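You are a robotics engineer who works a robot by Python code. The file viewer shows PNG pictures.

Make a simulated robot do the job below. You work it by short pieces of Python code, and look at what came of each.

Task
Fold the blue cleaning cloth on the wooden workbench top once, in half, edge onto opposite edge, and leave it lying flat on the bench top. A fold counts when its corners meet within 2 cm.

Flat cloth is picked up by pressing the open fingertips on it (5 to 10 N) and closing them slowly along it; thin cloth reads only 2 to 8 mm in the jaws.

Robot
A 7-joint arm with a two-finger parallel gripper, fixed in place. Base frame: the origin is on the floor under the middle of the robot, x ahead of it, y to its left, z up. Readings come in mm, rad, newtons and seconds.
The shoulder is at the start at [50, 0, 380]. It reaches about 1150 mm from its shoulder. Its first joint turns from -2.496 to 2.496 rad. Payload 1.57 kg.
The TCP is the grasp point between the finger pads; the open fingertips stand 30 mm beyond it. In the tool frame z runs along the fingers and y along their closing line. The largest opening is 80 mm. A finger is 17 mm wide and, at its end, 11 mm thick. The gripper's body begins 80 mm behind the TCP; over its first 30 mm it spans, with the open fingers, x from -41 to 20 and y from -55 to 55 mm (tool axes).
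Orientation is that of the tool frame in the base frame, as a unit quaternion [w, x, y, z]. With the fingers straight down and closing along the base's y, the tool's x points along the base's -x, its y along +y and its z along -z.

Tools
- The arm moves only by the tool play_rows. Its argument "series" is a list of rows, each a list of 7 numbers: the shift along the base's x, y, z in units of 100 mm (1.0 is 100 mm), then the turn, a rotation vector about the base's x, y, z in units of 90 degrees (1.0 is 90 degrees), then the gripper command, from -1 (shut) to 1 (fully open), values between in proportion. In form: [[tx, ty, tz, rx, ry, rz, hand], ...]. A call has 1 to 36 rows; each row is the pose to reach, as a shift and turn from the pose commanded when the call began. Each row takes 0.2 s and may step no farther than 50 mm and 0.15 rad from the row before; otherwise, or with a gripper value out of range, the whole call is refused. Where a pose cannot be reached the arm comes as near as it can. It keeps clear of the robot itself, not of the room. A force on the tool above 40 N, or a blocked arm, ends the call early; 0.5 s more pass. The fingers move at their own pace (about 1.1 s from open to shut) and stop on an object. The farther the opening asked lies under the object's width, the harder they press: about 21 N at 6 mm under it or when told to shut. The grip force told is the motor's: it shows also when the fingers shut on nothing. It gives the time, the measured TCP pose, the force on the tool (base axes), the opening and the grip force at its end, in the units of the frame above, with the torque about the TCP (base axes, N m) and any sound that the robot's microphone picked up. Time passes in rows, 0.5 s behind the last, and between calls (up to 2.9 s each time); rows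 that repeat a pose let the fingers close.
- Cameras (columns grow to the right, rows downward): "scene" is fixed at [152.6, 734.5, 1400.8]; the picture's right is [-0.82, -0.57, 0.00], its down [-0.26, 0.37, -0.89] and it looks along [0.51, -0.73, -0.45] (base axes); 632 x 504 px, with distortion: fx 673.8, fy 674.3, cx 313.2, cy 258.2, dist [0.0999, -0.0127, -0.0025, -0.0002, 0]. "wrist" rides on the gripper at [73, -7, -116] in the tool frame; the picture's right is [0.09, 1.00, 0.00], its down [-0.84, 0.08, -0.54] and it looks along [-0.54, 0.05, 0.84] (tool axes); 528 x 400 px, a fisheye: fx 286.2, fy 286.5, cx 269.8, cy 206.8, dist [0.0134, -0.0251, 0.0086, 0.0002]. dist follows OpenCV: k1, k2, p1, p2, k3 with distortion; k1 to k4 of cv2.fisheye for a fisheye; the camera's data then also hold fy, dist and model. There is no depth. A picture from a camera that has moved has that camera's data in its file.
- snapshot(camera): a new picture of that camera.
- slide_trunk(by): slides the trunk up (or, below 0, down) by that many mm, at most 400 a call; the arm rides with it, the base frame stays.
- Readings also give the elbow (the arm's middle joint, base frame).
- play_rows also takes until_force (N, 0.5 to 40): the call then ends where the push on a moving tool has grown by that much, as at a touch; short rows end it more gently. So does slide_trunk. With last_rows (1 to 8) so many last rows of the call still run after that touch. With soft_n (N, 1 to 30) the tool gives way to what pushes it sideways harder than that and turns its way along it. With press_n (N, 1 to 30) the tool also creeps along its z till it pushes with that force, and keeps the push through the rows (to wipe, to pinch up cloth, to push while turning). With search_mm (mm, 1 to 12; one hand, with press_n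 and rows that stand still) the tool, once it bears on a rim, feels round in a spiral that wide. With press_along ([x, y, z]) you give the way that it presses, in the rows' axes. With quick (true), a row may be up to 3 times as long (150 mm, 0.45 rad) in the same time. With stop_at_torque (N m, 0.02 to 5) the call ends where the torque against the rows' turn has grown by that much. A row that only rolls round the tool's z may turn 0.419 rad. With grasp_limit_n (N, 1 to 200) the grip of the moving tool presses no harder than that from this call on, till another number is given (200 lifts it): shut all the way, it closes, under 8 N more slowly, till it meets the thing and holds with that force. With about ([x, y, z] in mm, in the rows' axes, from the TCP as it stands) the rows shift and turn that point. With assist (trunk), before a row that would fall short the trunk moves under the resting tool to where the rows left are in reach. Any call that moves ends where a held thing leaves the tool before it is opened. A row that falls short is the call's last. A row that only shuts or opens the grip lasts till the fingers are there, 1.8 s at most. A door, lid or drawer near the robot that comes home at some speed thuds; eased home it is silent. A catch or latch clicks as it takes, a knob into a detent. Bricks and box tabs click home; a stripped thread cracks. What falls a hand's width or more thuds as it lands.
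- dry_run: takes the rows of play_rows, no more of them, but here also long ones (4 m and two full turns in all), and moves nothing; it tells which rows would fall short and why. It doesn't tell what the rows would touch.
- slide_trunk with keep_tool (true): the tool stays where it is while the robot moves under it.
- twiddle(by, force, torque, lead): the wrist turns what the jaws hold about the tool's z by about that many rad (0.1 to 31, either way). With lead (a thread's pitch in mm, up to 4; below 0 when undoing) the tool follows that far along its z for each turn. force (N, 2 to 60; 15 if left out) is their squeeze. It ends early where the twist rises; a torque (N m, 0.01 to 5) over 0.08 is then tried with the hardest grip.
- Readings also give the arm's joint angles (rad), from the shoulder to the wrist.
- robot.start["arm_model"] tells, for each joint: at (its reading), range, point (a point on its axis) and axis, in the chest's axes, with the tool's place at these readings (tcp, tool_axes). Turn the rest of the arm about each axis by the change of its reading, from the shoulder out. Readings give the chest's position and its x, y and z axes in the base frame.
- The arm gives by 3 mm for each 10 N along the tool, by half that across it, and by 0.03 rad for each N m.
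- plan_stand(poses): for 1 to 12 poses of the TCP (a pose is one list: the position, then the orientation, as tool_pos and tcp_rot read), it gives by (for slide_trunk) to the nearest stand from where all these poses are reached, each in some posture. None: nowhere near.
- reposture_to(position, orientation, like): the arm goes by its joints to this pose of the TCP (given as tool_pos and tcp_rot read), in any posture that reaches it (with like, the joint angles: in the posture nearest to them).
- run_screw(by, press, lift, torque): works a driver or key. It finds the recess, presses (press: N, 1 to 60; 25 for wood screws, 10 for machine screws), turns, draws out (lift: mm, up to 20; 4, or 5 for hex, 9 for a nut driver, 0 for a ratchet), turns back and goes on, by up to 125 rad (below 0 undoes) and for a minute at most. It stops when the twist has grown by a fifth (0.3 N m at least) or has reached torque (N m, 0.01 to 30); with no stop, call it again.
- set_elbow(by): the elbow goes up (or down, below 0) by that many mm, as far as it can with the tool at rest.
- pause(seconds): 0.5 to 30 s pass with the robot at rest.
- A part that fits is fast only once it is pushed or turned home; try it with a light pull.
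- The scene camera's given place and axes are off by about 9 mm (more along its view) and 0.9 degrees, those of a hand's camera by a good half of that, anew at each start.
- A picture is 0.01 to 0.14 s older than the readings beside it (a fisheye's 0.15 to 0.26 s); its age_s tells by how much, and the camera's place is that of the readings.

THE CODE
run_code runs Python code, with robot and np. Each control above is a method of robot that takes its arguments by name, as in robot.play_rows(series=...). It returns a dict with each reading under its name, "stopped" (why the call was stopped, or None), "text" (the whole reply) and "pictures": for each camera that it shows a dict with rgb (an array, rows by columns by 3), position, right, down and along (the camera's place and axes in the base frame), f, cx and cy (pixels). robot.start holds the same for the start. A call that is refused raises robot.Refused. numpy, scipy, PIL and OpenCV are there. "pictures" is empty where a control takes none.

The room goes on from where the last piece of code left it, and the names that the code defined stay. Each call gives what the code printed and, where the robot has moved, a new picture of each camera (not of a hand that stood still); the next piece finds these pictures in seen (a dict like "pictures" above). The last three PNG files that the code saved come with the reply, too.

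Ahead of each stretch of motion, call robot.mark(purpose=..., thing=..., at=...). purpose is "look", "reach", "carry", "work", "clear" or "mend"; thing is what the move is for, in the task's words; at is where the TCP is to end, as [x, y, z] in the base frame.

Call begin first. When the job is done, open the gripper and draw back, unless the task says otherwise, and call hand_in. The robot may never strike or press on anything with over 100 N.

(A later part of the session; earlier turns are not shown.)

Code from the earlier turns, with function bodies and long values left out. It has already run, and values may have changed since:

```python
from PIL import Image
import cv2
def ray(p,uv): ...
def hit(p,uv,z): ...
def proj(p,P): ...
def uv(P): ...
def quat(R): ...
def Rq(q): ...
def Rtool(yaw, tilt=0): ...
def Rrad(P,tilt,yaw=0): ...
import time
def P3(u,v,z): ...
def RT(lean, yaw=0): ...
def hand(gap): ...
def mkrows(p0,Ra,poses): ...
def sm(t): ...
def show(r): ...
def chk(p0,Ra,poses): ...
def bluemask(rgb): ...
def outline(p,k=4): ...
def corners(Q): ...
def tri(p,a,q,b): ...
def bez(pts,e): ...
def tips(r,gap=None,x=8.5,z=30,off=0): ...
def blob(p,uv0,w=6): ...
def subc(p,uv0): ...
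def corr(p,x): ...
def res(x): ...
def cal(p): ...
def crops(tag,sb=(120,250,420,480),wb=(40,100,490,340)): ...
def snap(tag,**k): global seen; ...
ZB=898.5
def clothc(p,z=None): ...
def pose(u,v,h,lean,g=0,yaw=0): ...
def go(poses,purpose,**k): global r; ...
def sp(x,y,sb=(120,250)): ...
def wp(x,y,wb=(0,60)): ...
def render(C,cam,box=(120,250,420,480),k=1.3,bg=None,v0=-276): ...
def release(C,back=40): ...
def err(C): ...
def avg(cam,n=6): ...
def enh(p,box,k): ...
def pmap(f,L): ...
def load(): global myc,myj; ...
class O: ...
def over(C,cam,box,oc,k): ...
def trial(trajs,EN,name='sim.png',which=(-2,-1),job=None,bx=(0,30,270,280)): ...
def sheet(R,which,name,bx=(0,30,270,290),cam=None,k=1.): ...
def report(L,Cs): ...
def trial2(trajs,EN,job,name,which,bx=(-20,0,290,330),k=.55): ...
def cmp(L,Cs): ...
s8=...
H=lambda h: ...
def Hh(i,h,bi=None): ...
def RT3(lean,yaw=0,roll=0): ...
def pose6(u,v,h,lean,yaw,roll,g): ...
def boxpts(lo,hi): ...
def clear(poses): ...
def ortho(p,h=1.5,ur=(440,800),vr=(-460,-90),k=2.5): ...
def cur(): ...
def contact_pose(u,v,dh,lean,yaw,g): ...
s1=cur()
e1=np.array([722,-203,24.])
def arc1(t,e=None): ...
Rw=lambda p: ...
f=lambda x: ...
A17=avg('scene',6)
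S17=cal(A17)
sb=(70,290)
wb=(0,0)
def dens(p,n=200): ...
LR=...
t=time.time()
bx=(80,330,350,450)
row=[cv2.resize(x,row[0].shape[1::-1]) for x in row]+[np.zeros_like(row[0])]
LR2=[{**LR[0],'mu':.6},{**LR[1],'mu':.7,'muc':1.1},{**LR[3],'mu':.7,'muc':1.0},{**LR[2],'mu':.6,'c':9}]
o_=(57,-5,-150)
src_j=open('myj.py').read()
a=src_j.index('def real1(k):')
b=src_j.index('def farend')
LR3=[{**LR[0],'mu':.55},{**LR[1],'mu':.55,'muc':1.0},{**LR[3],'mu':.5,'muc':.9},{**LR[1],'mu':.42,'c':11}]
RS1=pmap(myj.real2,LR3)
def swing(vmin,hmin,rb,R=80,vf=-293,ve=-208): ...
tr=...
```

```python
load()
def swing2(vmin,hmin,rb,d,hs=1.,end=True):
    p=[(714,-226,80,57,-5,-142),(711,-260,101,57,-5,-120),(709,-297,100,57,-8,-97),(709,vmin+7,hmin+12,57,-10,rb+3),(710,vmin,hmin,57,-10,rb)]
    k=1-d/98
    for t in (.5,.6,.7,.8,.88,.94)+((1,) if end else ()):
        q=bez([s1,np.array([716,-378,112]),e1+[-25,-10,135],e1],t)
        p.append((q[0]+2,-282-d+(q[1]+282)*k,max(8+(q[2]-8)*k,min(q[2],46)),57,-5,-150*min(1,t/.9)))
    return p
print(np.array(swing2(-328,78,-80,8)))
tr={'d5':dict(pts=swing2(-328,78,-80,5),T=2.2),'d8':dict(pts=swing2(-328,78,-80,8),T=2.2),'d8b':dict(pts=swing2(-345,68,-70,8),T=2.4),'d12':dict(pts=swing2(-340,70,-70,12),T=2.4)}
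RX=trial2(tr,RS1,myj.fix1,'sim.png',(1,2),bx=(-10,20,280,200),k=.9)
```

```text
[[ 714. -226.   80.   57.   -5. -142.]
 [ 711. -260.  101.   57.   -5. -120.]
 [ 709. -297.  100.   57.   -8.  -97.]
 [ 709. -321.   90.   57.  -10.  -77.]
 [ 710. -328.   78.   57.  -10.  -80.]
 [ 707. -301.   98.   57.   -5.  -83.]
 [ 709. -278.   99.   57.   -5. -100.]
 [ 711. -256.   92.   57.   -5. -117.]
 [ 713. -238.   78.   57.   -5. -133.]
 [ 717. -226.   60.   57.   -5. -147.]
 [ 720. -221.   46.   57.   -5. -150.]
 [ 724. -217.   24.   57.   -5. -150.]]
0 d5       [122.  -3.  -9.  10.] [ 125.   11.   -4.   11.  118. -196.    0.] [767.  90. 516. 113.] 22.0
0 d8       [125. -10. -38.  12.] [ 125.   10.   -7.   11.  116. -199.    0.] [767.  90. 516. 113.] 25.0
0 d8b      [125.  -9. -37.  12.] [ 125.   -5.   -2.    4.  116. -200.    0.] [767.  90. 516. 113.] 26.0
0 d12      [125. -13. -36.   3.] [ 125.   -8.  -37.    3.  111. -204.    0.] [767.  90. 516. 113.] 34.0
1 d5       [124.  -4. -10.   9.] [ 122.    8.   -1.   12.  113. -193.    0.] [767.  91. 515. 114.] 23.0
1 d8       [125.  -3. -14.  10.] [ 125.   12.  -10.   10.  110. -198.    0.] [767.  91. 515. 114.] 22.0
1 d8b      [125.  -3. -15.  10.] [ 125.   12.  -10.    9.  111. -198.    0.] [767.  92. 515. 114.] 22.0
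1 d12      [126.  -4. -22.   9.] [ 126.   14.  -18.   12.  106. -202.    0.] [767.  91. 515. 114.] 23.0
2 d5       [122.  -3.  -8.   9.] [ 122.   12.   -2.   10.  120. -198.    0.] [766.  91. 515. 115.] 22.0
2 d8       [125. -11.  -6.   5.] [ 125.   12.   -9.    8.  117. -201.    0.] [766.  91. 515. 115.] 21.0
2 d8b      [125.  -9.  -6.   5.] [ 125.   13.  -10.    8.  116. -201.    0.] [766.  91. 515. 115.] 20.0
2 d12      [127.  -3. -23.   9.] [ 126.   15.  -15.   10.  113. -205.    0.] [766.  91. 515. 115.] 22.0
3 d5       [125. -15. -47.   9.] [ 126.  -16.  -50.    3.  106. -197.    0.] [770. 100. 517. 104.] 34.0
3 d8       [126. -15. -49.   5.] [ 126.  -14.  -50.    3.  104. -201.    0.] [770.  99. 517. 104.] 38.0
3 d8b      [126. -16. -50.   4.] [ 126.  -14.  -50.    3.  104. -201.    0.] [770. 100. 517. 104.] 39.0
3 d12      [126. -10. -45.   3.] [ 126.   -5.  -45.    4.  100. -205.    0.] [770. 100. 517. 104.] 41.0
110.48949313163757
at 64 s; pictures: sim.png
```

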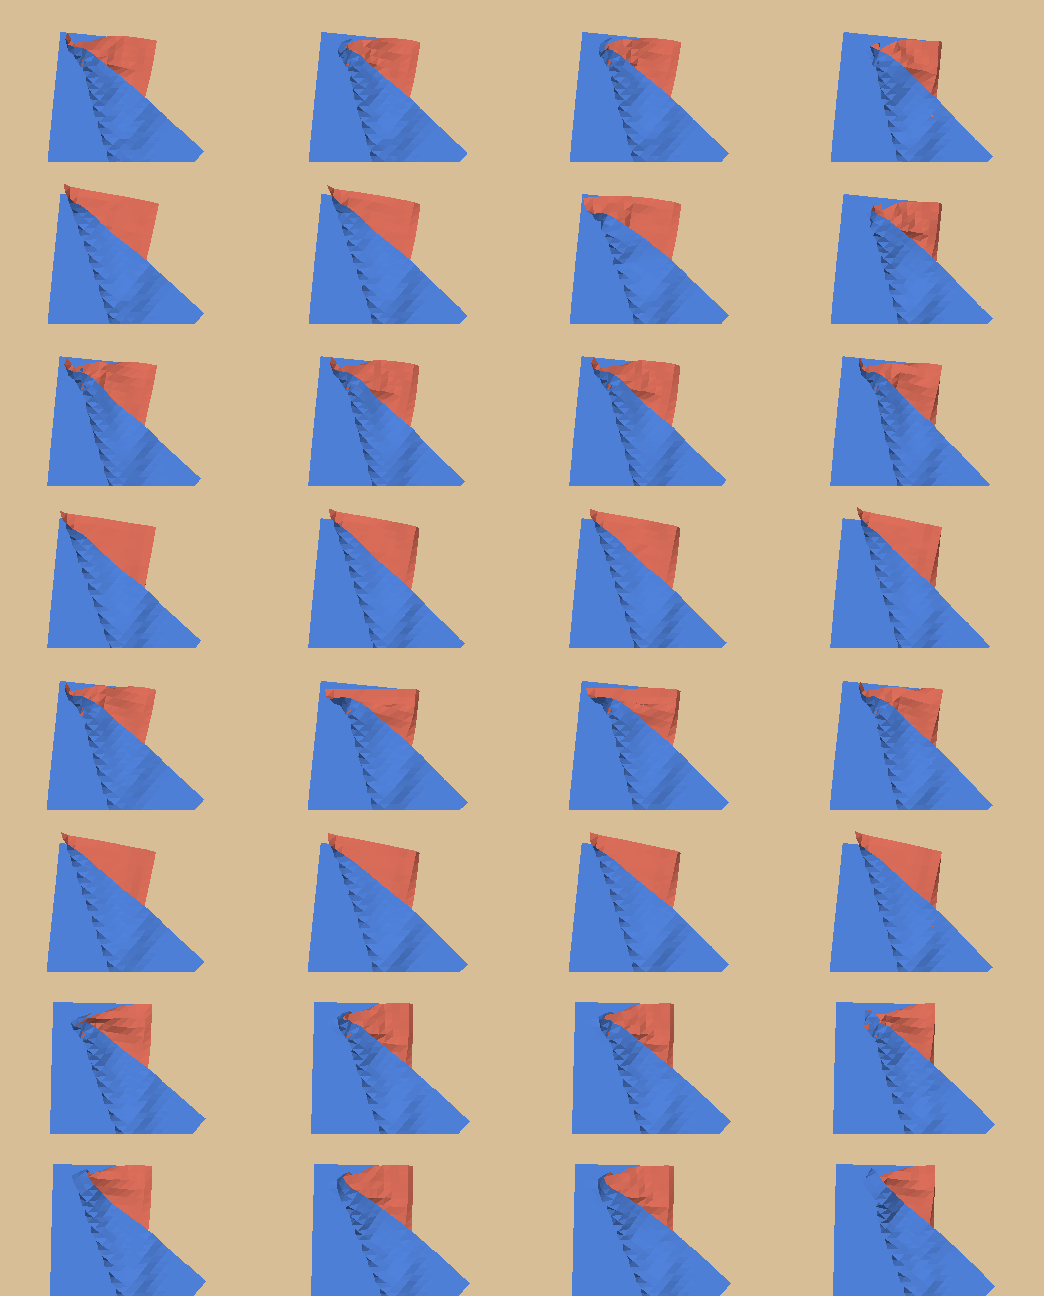

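```python
np.set_printoptions(precision=1,suppress=True)
from scipy.interpolate import CubicSpline
def spline(pts,n,g=0,ease=.35):
    pts=np.array(pts,float); w=np.array([1,1,1,1.2,1.2,1.2]); l=np.r_[0,np.cumsum(np.linalg.norm(np.diff(pts,axis=0)*w,axis=1))]; l/=l[-1]
    from scipy.interpolate import PchipInterpolator
    cs=PchipInterpolator(l,pts); t=np.linspace(0,1,n+1)[1:]; t=(1-ease)*t+ease*sm(t)
    return [pose6(*q,g) for q in cs(t)]
pts=[(*cur(),57,-5,-150)]+swing2(-330,77,-80,7,end=False)
pts=np.array(pts,float); pts[6:,0]-=2.5; pts[5,5]=-77; pts[4,5]=-82
poses=spline(pts,30)
if clear(poses)>10: go(poses,'mend')
P18=snap('a3',sb=(70,290,350,470),wb=(0,0,528,340))
```

```text
room {'flask': (77, 'body'), 'pot': (135, 'fing'), 'bench': (49, 'cam'), 'scale': (51, 'cam')}
max step 16.236806542314582 0.14598097542939428
t: 70.1
tool_pos: [647.9, 341.8, 956.3]
tcp_rot: [0.39, -0.08, 0.875, 0.276]
contact_force: [-1.9, -0.4, -0.1]
wrist_torque: [0.02, -0.02, 0.0]
finger_gap: 1.9
grip_force: 6.3
joint angles: [-0.321, 0.101, -0.051, 0.248, 0.45, 0.3, 0.12]
elbow: [264.8, 101.2, 1058.7]
joints allow a turn about the tool's z of: [2.967, -3.316]
trunk travel left (down, up): [-200.0, 10.0]
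chest position: [1.7, 1.8, 564.3]
chest axes: [[1.0, 0.0, -0.0014], [0.0, 1.0, -0.0019], [0.0014, 0.0019, 1.0]]
uvz [[ 699.8 -216.4  956.3]] stopped None
grip pt [[ 718.2 -217.9   45.8]]
at 70 s; pictures: scene, wrist, s_a3.png, w_a3.png
```

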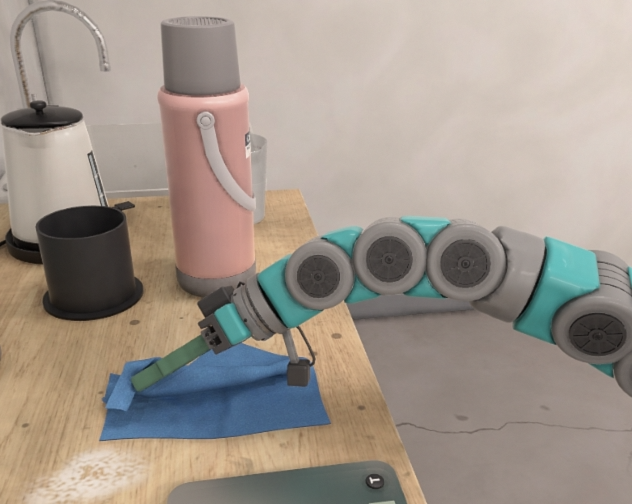

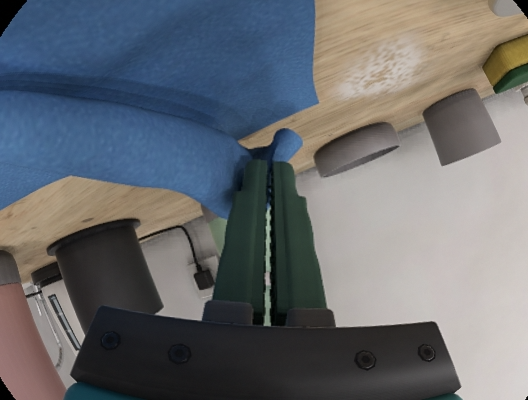

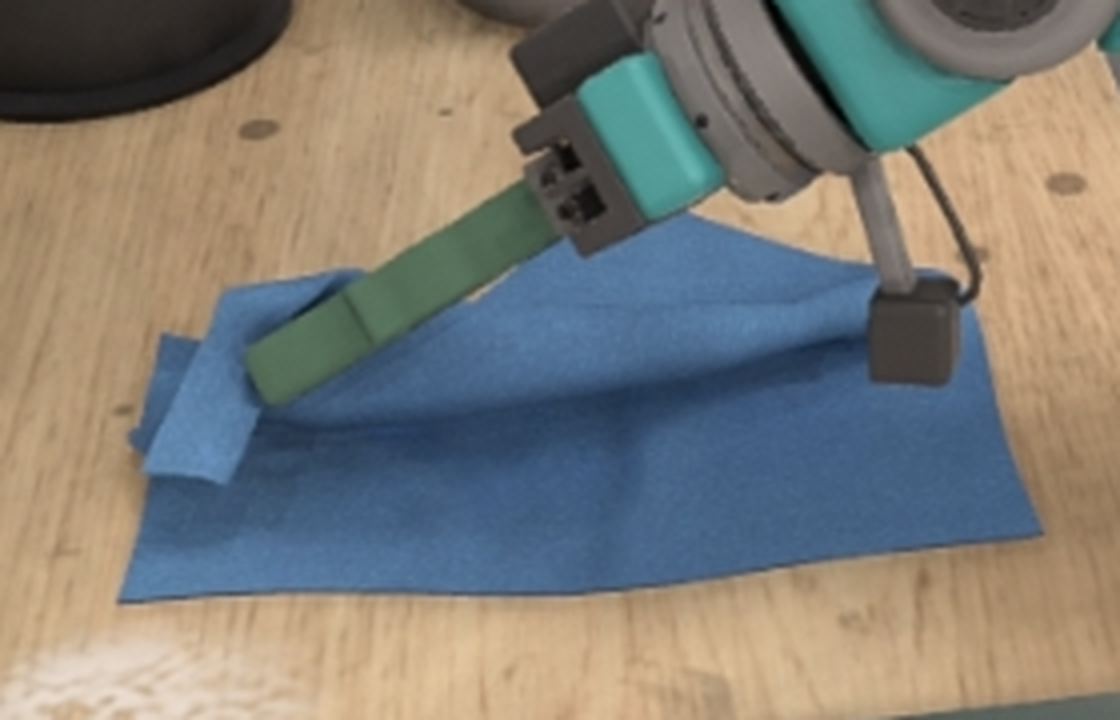

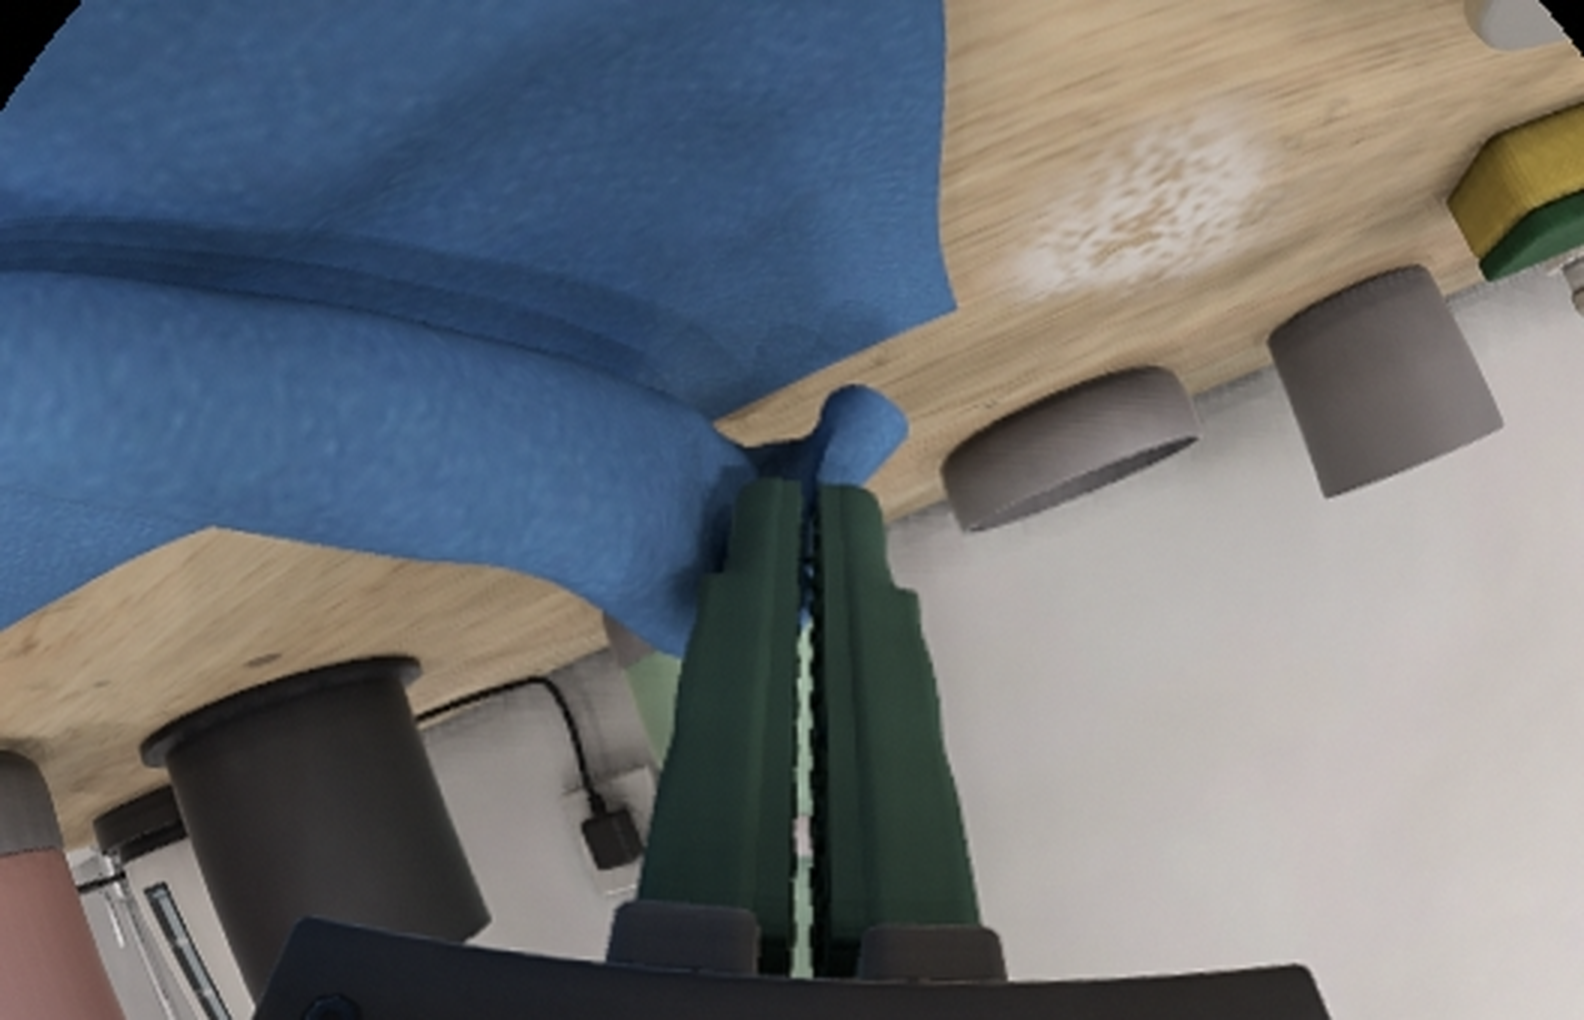

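```python
A18=avg('scene',6); B18=avg('wrist',4); S18=cal(A18); W18=cal(B18)
for n,a,b in [('tip',(142,470),(907,425)),('FL',(117,603),(958,310))]:
    print(n,(tri(S18,sp(*a,sb),W18,wp(*b,wb))-[0,0,ZB]).ravel())
print('apex',uv(hit(S18,[sp(161,333,sb)],ZB+10)))
s9=s8.replace("ax=pen[k].argmin(1); f[k]+=R.T[ax]*(np.sign(q[k,ax])*np.minimum(mn[k],3)*1e5)[:,None]",
 "ax=pen[k].argmin(1); nb=R.T[ax]; fb=np.minimum(mn[k],3)*1e5; f[k]+=nb*(np.sign(q[k,ax])*fb)[:,None]\n                        if s.fix is None:\n                            vr=v[k]-s.bv[bi]; vr-=nb*np.einsum('ij,ij->i',vr,nb)[:,None]; f[k]-=vr*np.minimum(.9*fb/(np.linalg.norm(vr,axis=1)+1e-6),700)[:,None]")
s9=s9.replace("for (o,R,hs) in s.box:","for bi,(o,R,hs) in enumerate(s.box):").replace("tgt,s.box=fn(min(1,(it+10)/n))","ob=s.box; tgt,s.box=fn(min(1,(it+10)/n))\n                if s.box is not None: s.bv=[(b_[0]-a_[0])/(10*dt) for a_,b_ in zip(ob or s.box,s.box)]")
open('myc.py','w').write(s9)
open('myj.py','a').write('''
def domove(a):
    C,p=a; C=mk(C); move6(C,[np.array(q,float)+[0,276,-1.5,0,0,0] for q in p['pts']],p['T']); move6(C,[C.g6],.1); return C.__dict__
''')
load()
pm=swing2(-330,77,-80,5,end=False); pm=np.array(pm); pm[5:,0]-=2
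RS2=pmap(myj.domove,[(d,dict(pts=pm.tolist(),T=2.0)) for d in RS1])
bx=(80,330,260,450); row=[A18['rgb'][bx[1]:bx[3],bx[0]:bx[2]]]
for d in RS2:
    C=myj.mk(d); print(myj.farend(C),C.cor()[:2].ravel()-[0,276,0]*2); row.append(render(C,S18,bx,k=2.4))
row=[cv2.resize(x,row[1].shape[1::-1],interpolation=cv2.INTER_CUBIC) for x in row]; row.append(np.zeros_like(row[0]))
Image.fromarray(np.vstack([np.hstack(row[i:i+3]) for i in (0,3)])).save('cmp.png')
E=lambda h,L,ro,u=719,v=-214:[(u,v,h,L,-5,ro)]
tr={'base':dict(pts=E(24,57,-150),T=.4),'axial':dict(pts=E(24,57,-150),T=.4,out=(-45,4,29)),'side':dict(pts=E(24,57,-150),T=.4,out=(-5,50,0)),
    'r170':dict(pts=E(30,57,-172),T=.5,out=(-35,20,22)),'high':dict(pts=E(38,62,-165),T=.4,out=(-35,20,18)),'wide':dict(pts=E(28,57,-160),T=.4,og=30,out=(-45,10,29))}
np.set_printoptions(precision=0,suppress=True)
RX=trial2(tr,RS2,myj.fix1,'sim.png',(2,),bx=(0,20,200,180),k=1.1)
```

```text
tip [ 758.8 -198.5   26.5  758.5 -197.    24.6]
FL [ 765.5 -175.6    1.6  765.8 -176.4    2.6]
apex [[ 765.3 -284.9  908.5]]
[117.3 -10.9 -15.6  13.8] [ 767.4 -185.9    0.   756.5 -201.5   13.8]
[122.9 -10.3 -17.4  13.5] [ 766.9 -184.7    0.   756.5 -202.1   13.5]
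[123.2 -10.1 -14.4  14.4] [ 766.  -184.8    0.   755.9 -199.2   14.4]
[125.2 -14.3 -29.9  10.9] [ 769.9 -176.4    0.   755.6 -206.3   10.9]
0 base     [123. -18.   2.   6.] [ 124.   -0.    1.    5.  118. -196.    0.] [768.  90. 516. 113.] 28.0
0 axial    [123. -18.   2.   6.] [ 124.   -1.    1.    5.  118. -197.    0.] [768.  90. 516. 113.] 28.0
0 side     [123. -18.   2.   6.] [ 124.    0.    1.    6.  118. -196.    0.] [768.  90. 516. 113.] 28.0
0 r170     [121. -22.   2.   5.] [ 122.   -3.    3.    5.  118. -196.    0.] [767.  90. 516. 113.] 27.0
0 high     [119. -16.   1.  14.] [ 120.   -7.    4.    3.  119. -196.    0.] [767.  90. 516. 113.] 27.0
0 wide     [120. -30.   1.   3.] [ 121.  -30.   -3.    4.  118. -197.    0.] [768.  90. 516. 113.] 35.0
1 base     [123. -10.  -5.  11.] [ 123.    1.    1.    7.  112. -195.    0.] [767.  92. 515. 114.] 25.0
1 axial    [123. -10.  -5.  11.] [ 123.   -4.    2.    5.  112. -195.    0.] [767.  92. 515. 114.] 26.0
1 side     [123. -10.  -5.  11.] [ 122.    5.    0.   12.  112. -195.    0.] [767.  92. 515. 114.] 22.0
1 r170     [122. -17.  -0.   5.] [ 121.   -5.    3.    4.  113. -195.    0.] [767.  91. 515. 114.] 26.0
1 high     [121. -11.  -5.  14.] [ 119.   -9.    5.    3.  113. -194.    0.] [767.  91. 515. 114.] 28.0
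1 wide     [123. -12.  -4.   9.] [ 122.   -9.    2.    4.  111. -196.    0.] [767.  92. 515. 114.] 28.0
2 base     [122. -12.  -0.   7.] [ 122.   11.   -1.   12.  119. -198.    0.] [766.  91. 515. 115.] 22.0
2 axial    [122. -12.  -0.   7.] [ 122.   11.   -2.   13.  119. -198.    0.] [766.  91. 515. 115.] 23.0
2 side     [122. -12.  -0.   7.] [ 122.   11.   -2.   12.  119. -198.    0.] [766.  91. 515. 115.] 22.0
2 r170     [122. -16.  -0.   5.] [ 121.   11.   -1.   13.  119. -198.    0.] [766.  91. 515. 115.] 22.0
2 high     [123. -11.  -4.  13.] [ 121.   10.   -1.   12.  119. -198.    0.] [766.  91. 515. 115.] 22.0
2 wide     [123. -13.  -2.   6.] [ 122.   11.   -2.   12.  119. -199.    0.] [766.  91. 515. 115.] 22.0
3 base     [125.  -7. -39.  21.] [ 125.   -0.  -39.   15.  105. -198.    0.] [770. 100. 517. 104.] 38.0
3 axial    [125.  -7. -39.  21.] [ 125.   -0.  -38.   15.  105. -199.    0.] [770. 100. 517. 104.] 38.0
3 side     [125.  -7. -39.  21.] [ 125.   -0.  -39.   15.  105. -198.    0.] [770. 100. 517. 104.] 38.0
3 r170     [126. -15. -13.   8.] [ 126.   -4.   -4.    3.  106. -198.    0.] [770. 100. 517. 104.] 23.0
3 high     [126. -13. -13.  14.] [ 126.   -4.   -7.    3.  107. -197.    0.] [770. 100. 517. 104.] 24.0
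3 wide     [126. -13. -14.  10.] [ 126.   -4.  -13.   10.  104. -199.    0.] [770. 100. 517. 104.] 28.0
68.27038741111755
at 70 s; pictures: cmp.png, sim.png
```

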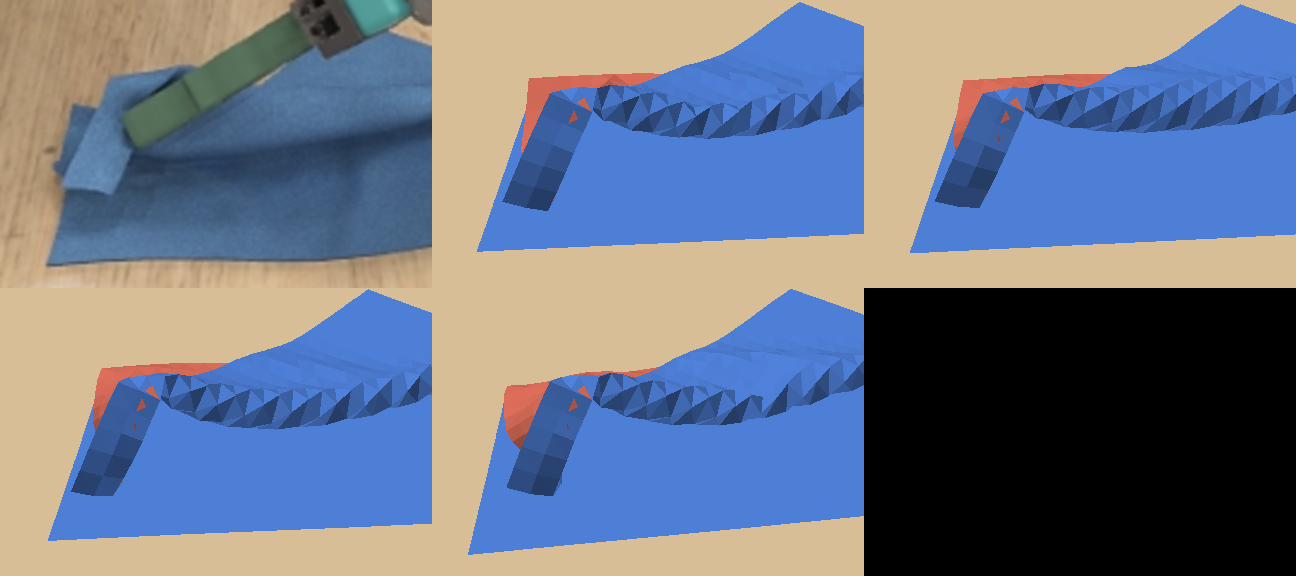

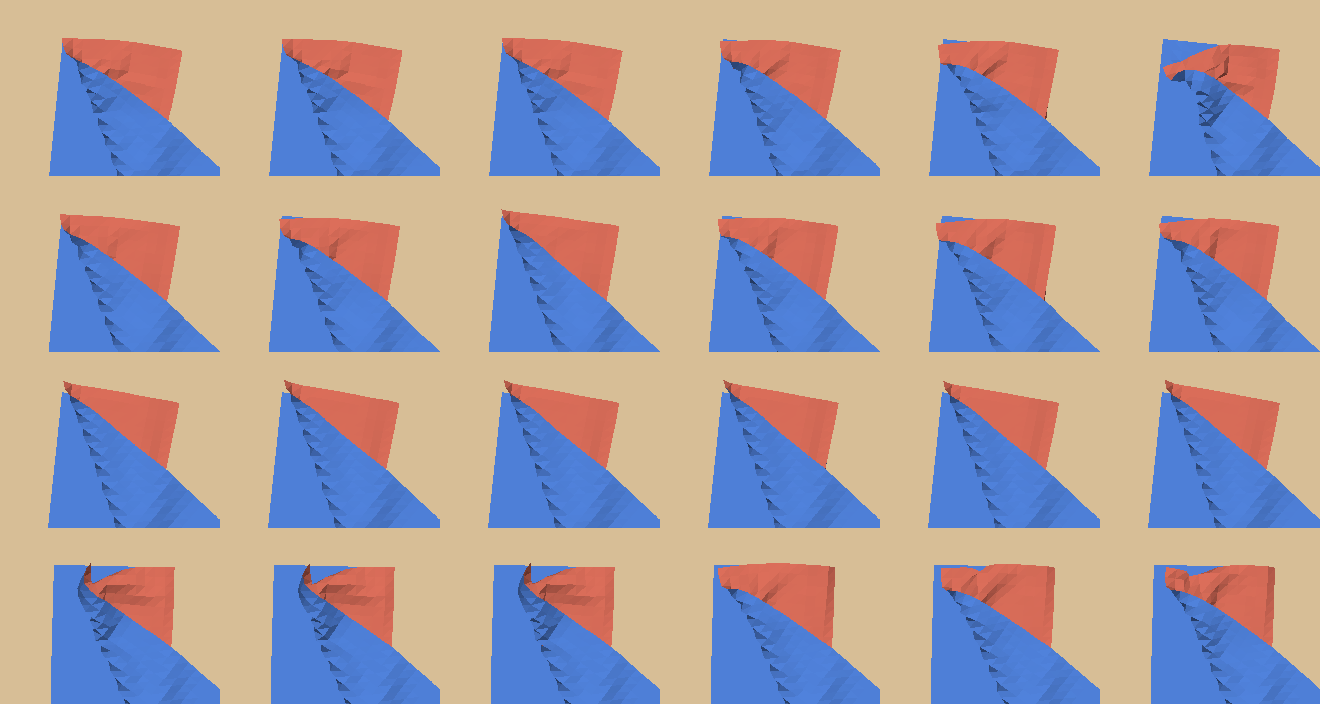

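```python
np.set_printoptions(precision=1,suppress=True)
c0=cur()
poses=spline([(*c0,57,-5,-150),(720,-212,32,58,-5,-170)],5)
poses+=[pose6(720,-212,32,58,-5,-170,g) for g in (7,13)]
poses+=spline([(720,-212,32,58,-5,-170),(703,-200,41,58,-5,-170),(680,-186,58,58,-5,-168),(655,-185,85,57,-7,-150)],9,g=13)
if clear(poses)>12:
    go(poses[:5],'work')
    P19=snap('a4',sb=(70,290,350,470),wb=(0,0,528,340))
```

```text
room {'flask': (171, 'body'), 'pot': (210, 'body'), 'bench': (30, 'cam'), 'scale': (50, 'cam')}
max step 3.603793199664189 0.08164358984395008
t: 71.6
tool_pos: [644.1, 347.1, 941.2]
tcp_rot: [0.44, -0.225, 0.844, 0.206]
contact_force: [0.5, -0.4, 0.3]
wrist_torque: [0.0, 0.02, -0.03]
finger_gap: 1.9
grip_force: 5.9
joint angles: [-0.389, 0.093, -0.024, 0.276, 0.393, 0.264, -0.222]
elbow: [260.1, 101.4, 1056.4]
joints allow a turn about the tool's z of: [3.316, -3.142]
trunk travel left (down, up): [-200.0, 10.0]
chest position: [1.6, 1.8, 564.3]
chest axes: [[1.0, 0.0, -0.0013], [0.0, 1.0, -0.0019], [0.0013, 0.0019, 1.0]]
uvz [[ 700.9 -210.   941.2]] stopped None
grip pt [[ 719.5 -211.6   31.1]]
at 72 s; pictures: scene, wrist, s_a4.png, w_a4.png
```

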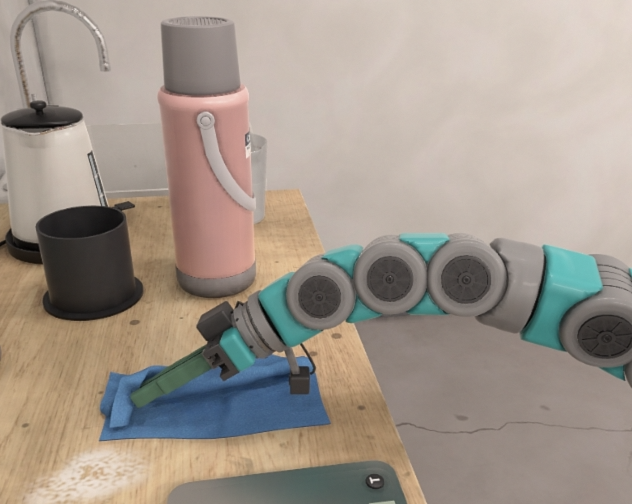

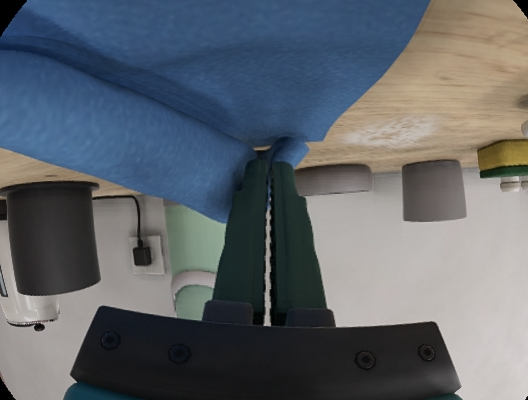

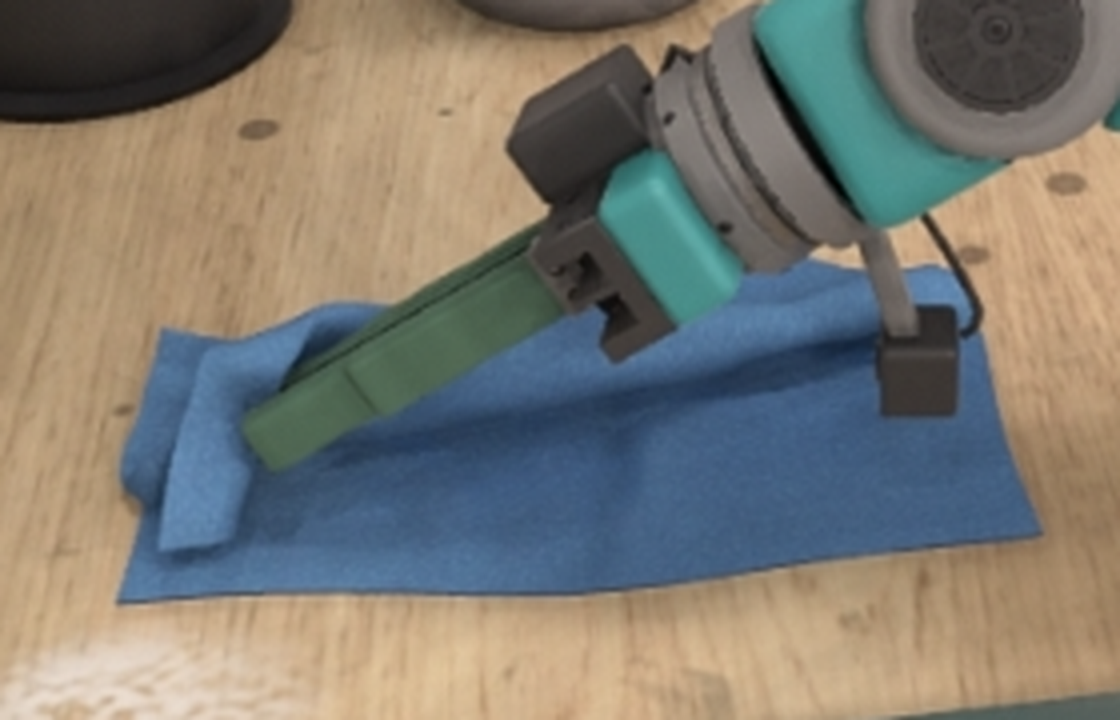

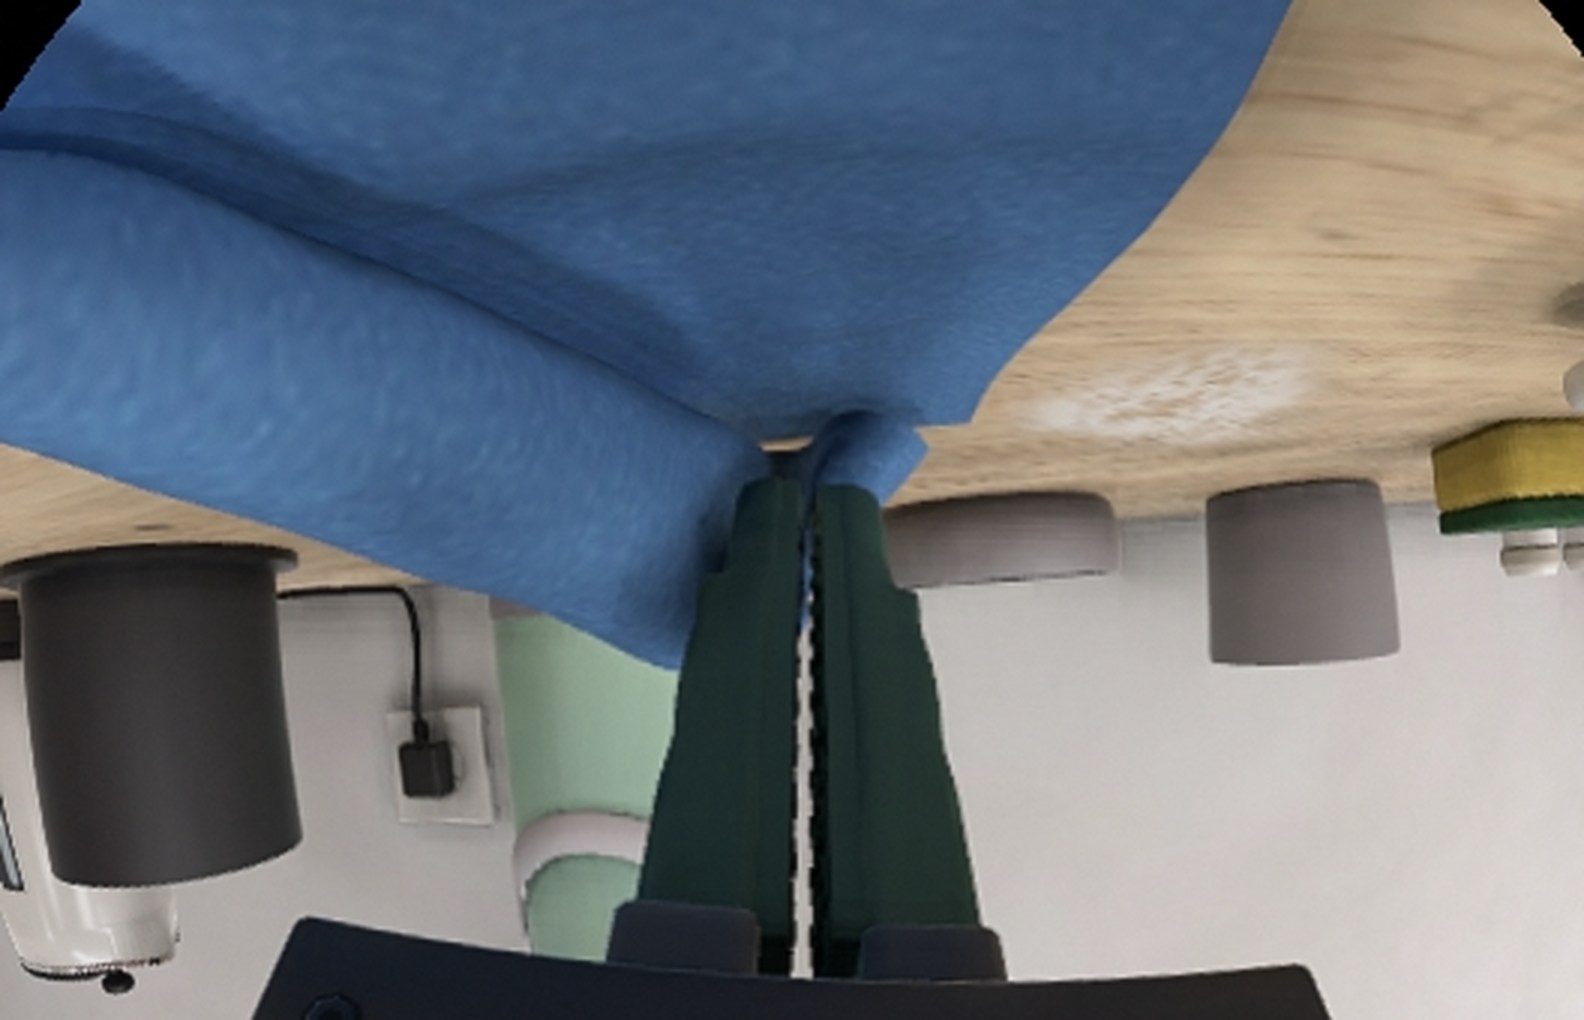

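```python
go(poses[5:],'clear')
P20=snap('a5',sb=(70,290,350,470),wb=(0,0,528,340))
```

```text
max step 13.115249096234175 0.1013181931131073
t: 74.4
tool_pos: [579.3, 321.5, 995.4]
tcp_rot: [0.396, -0.058, 0.877, 0.267]
contact_force: [0.4, 0.7, 0.8]
wrist_torque: [-0.02, 0.0, 0.02]
finger_gap: 13.2
grip_force: 0.0
joint angles: [-0.297, 0.04, -0.082, 0.276, 0.468, 0.318, 0.194]
elbow: [194.0, 92.9, 1085.8]
joints allow a turn about the tool's z of: [2.967, -3.491]
trunk travel left (down, up): [-200.0, 10.0]
chest position: [1.4, 1.7, 564.3]
chest axes: [[1.0, 0.0, -0.0009], [0.0, 1.0, -0.0018], [0.0009, 0.0018, 1.0]]
uvz [[ 637.  -182.3  995.4]] stopped None
grip pt [[ 655.3 -184.6   84.9]]
at 74 s; pictures: scene, wrist, s_a5.png, w_a5.png
```

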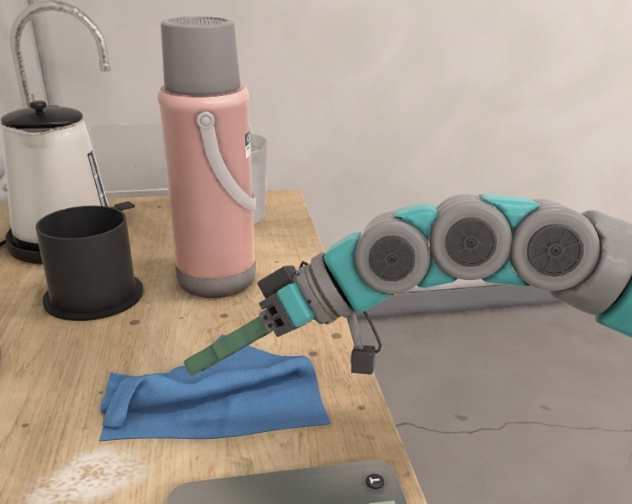

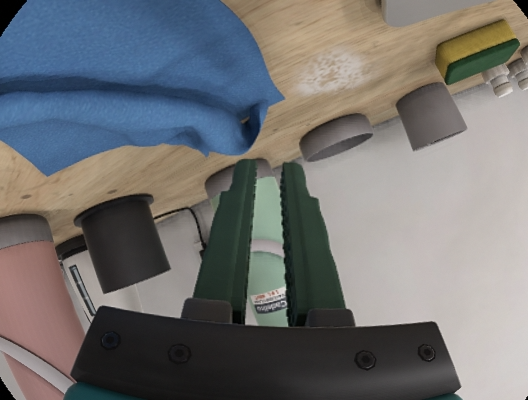

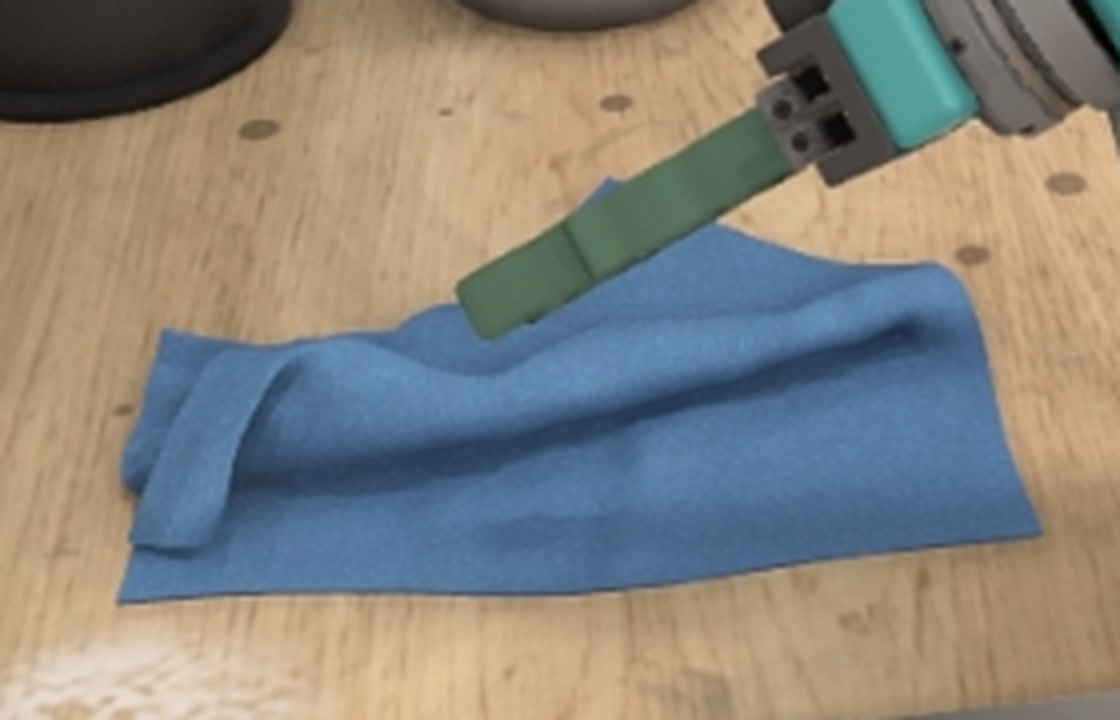

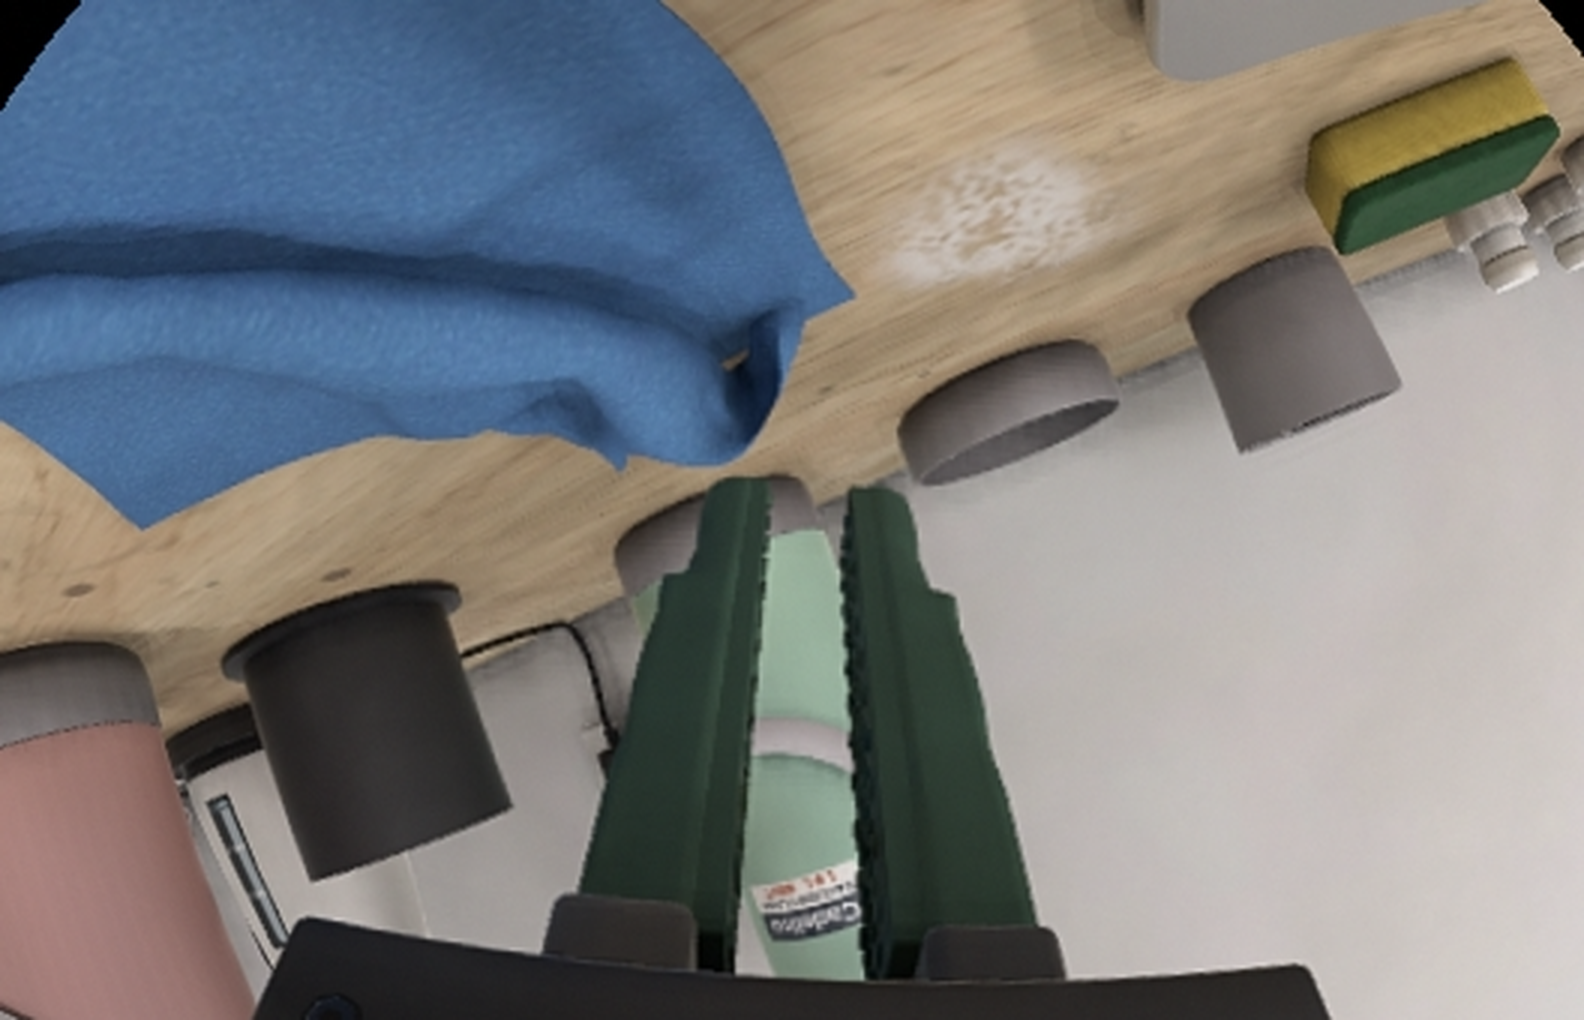

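```python
A20=avg('scene',6); B20=avg('wrist',4); S20=cal(A20); W20=cal(B20)
for n,a,b in [('NR',(610,177),(143,529)),('tip',(128,543),(803,312)),('FL',(117,603),(857,296))]:
    print(n,(tri(S20,sp(*a,sb),W20,wp(*b,wb))-[0,0,ZB]).ravel())
a=Image.fromarray(A20['rgb']).crop((90,355,200,445)); a.resize((a.width*10,a.height*10),Image.BICUBIC).save('z1.png')
a=Image.fromarray((255*(B20['rgb']/255.)**.7).astype(np.uint8)).crop((130,70,300,180)).rotate(-150+300,expand=True,resample=Image.BICUBIC); a.resize((a.width*5,a.height*5),Image.BICUBIC).save('z2.png')
Image.fromarray(np.hstack([ortho(S20,k=2),ortho(W20,k=2)])).save('o.png')
```

```text
NR [ 629.2 -358.     4.6  629.4 -357.7    4.1]
tip [ 764.9 -196.4    4.2  764.1 -193.9    0.9]
FL [ 765.3 -175.     2.1  765.8 -176.2    3.7]
at 74 s; pictures: z1.png, z2.png, o.png
```

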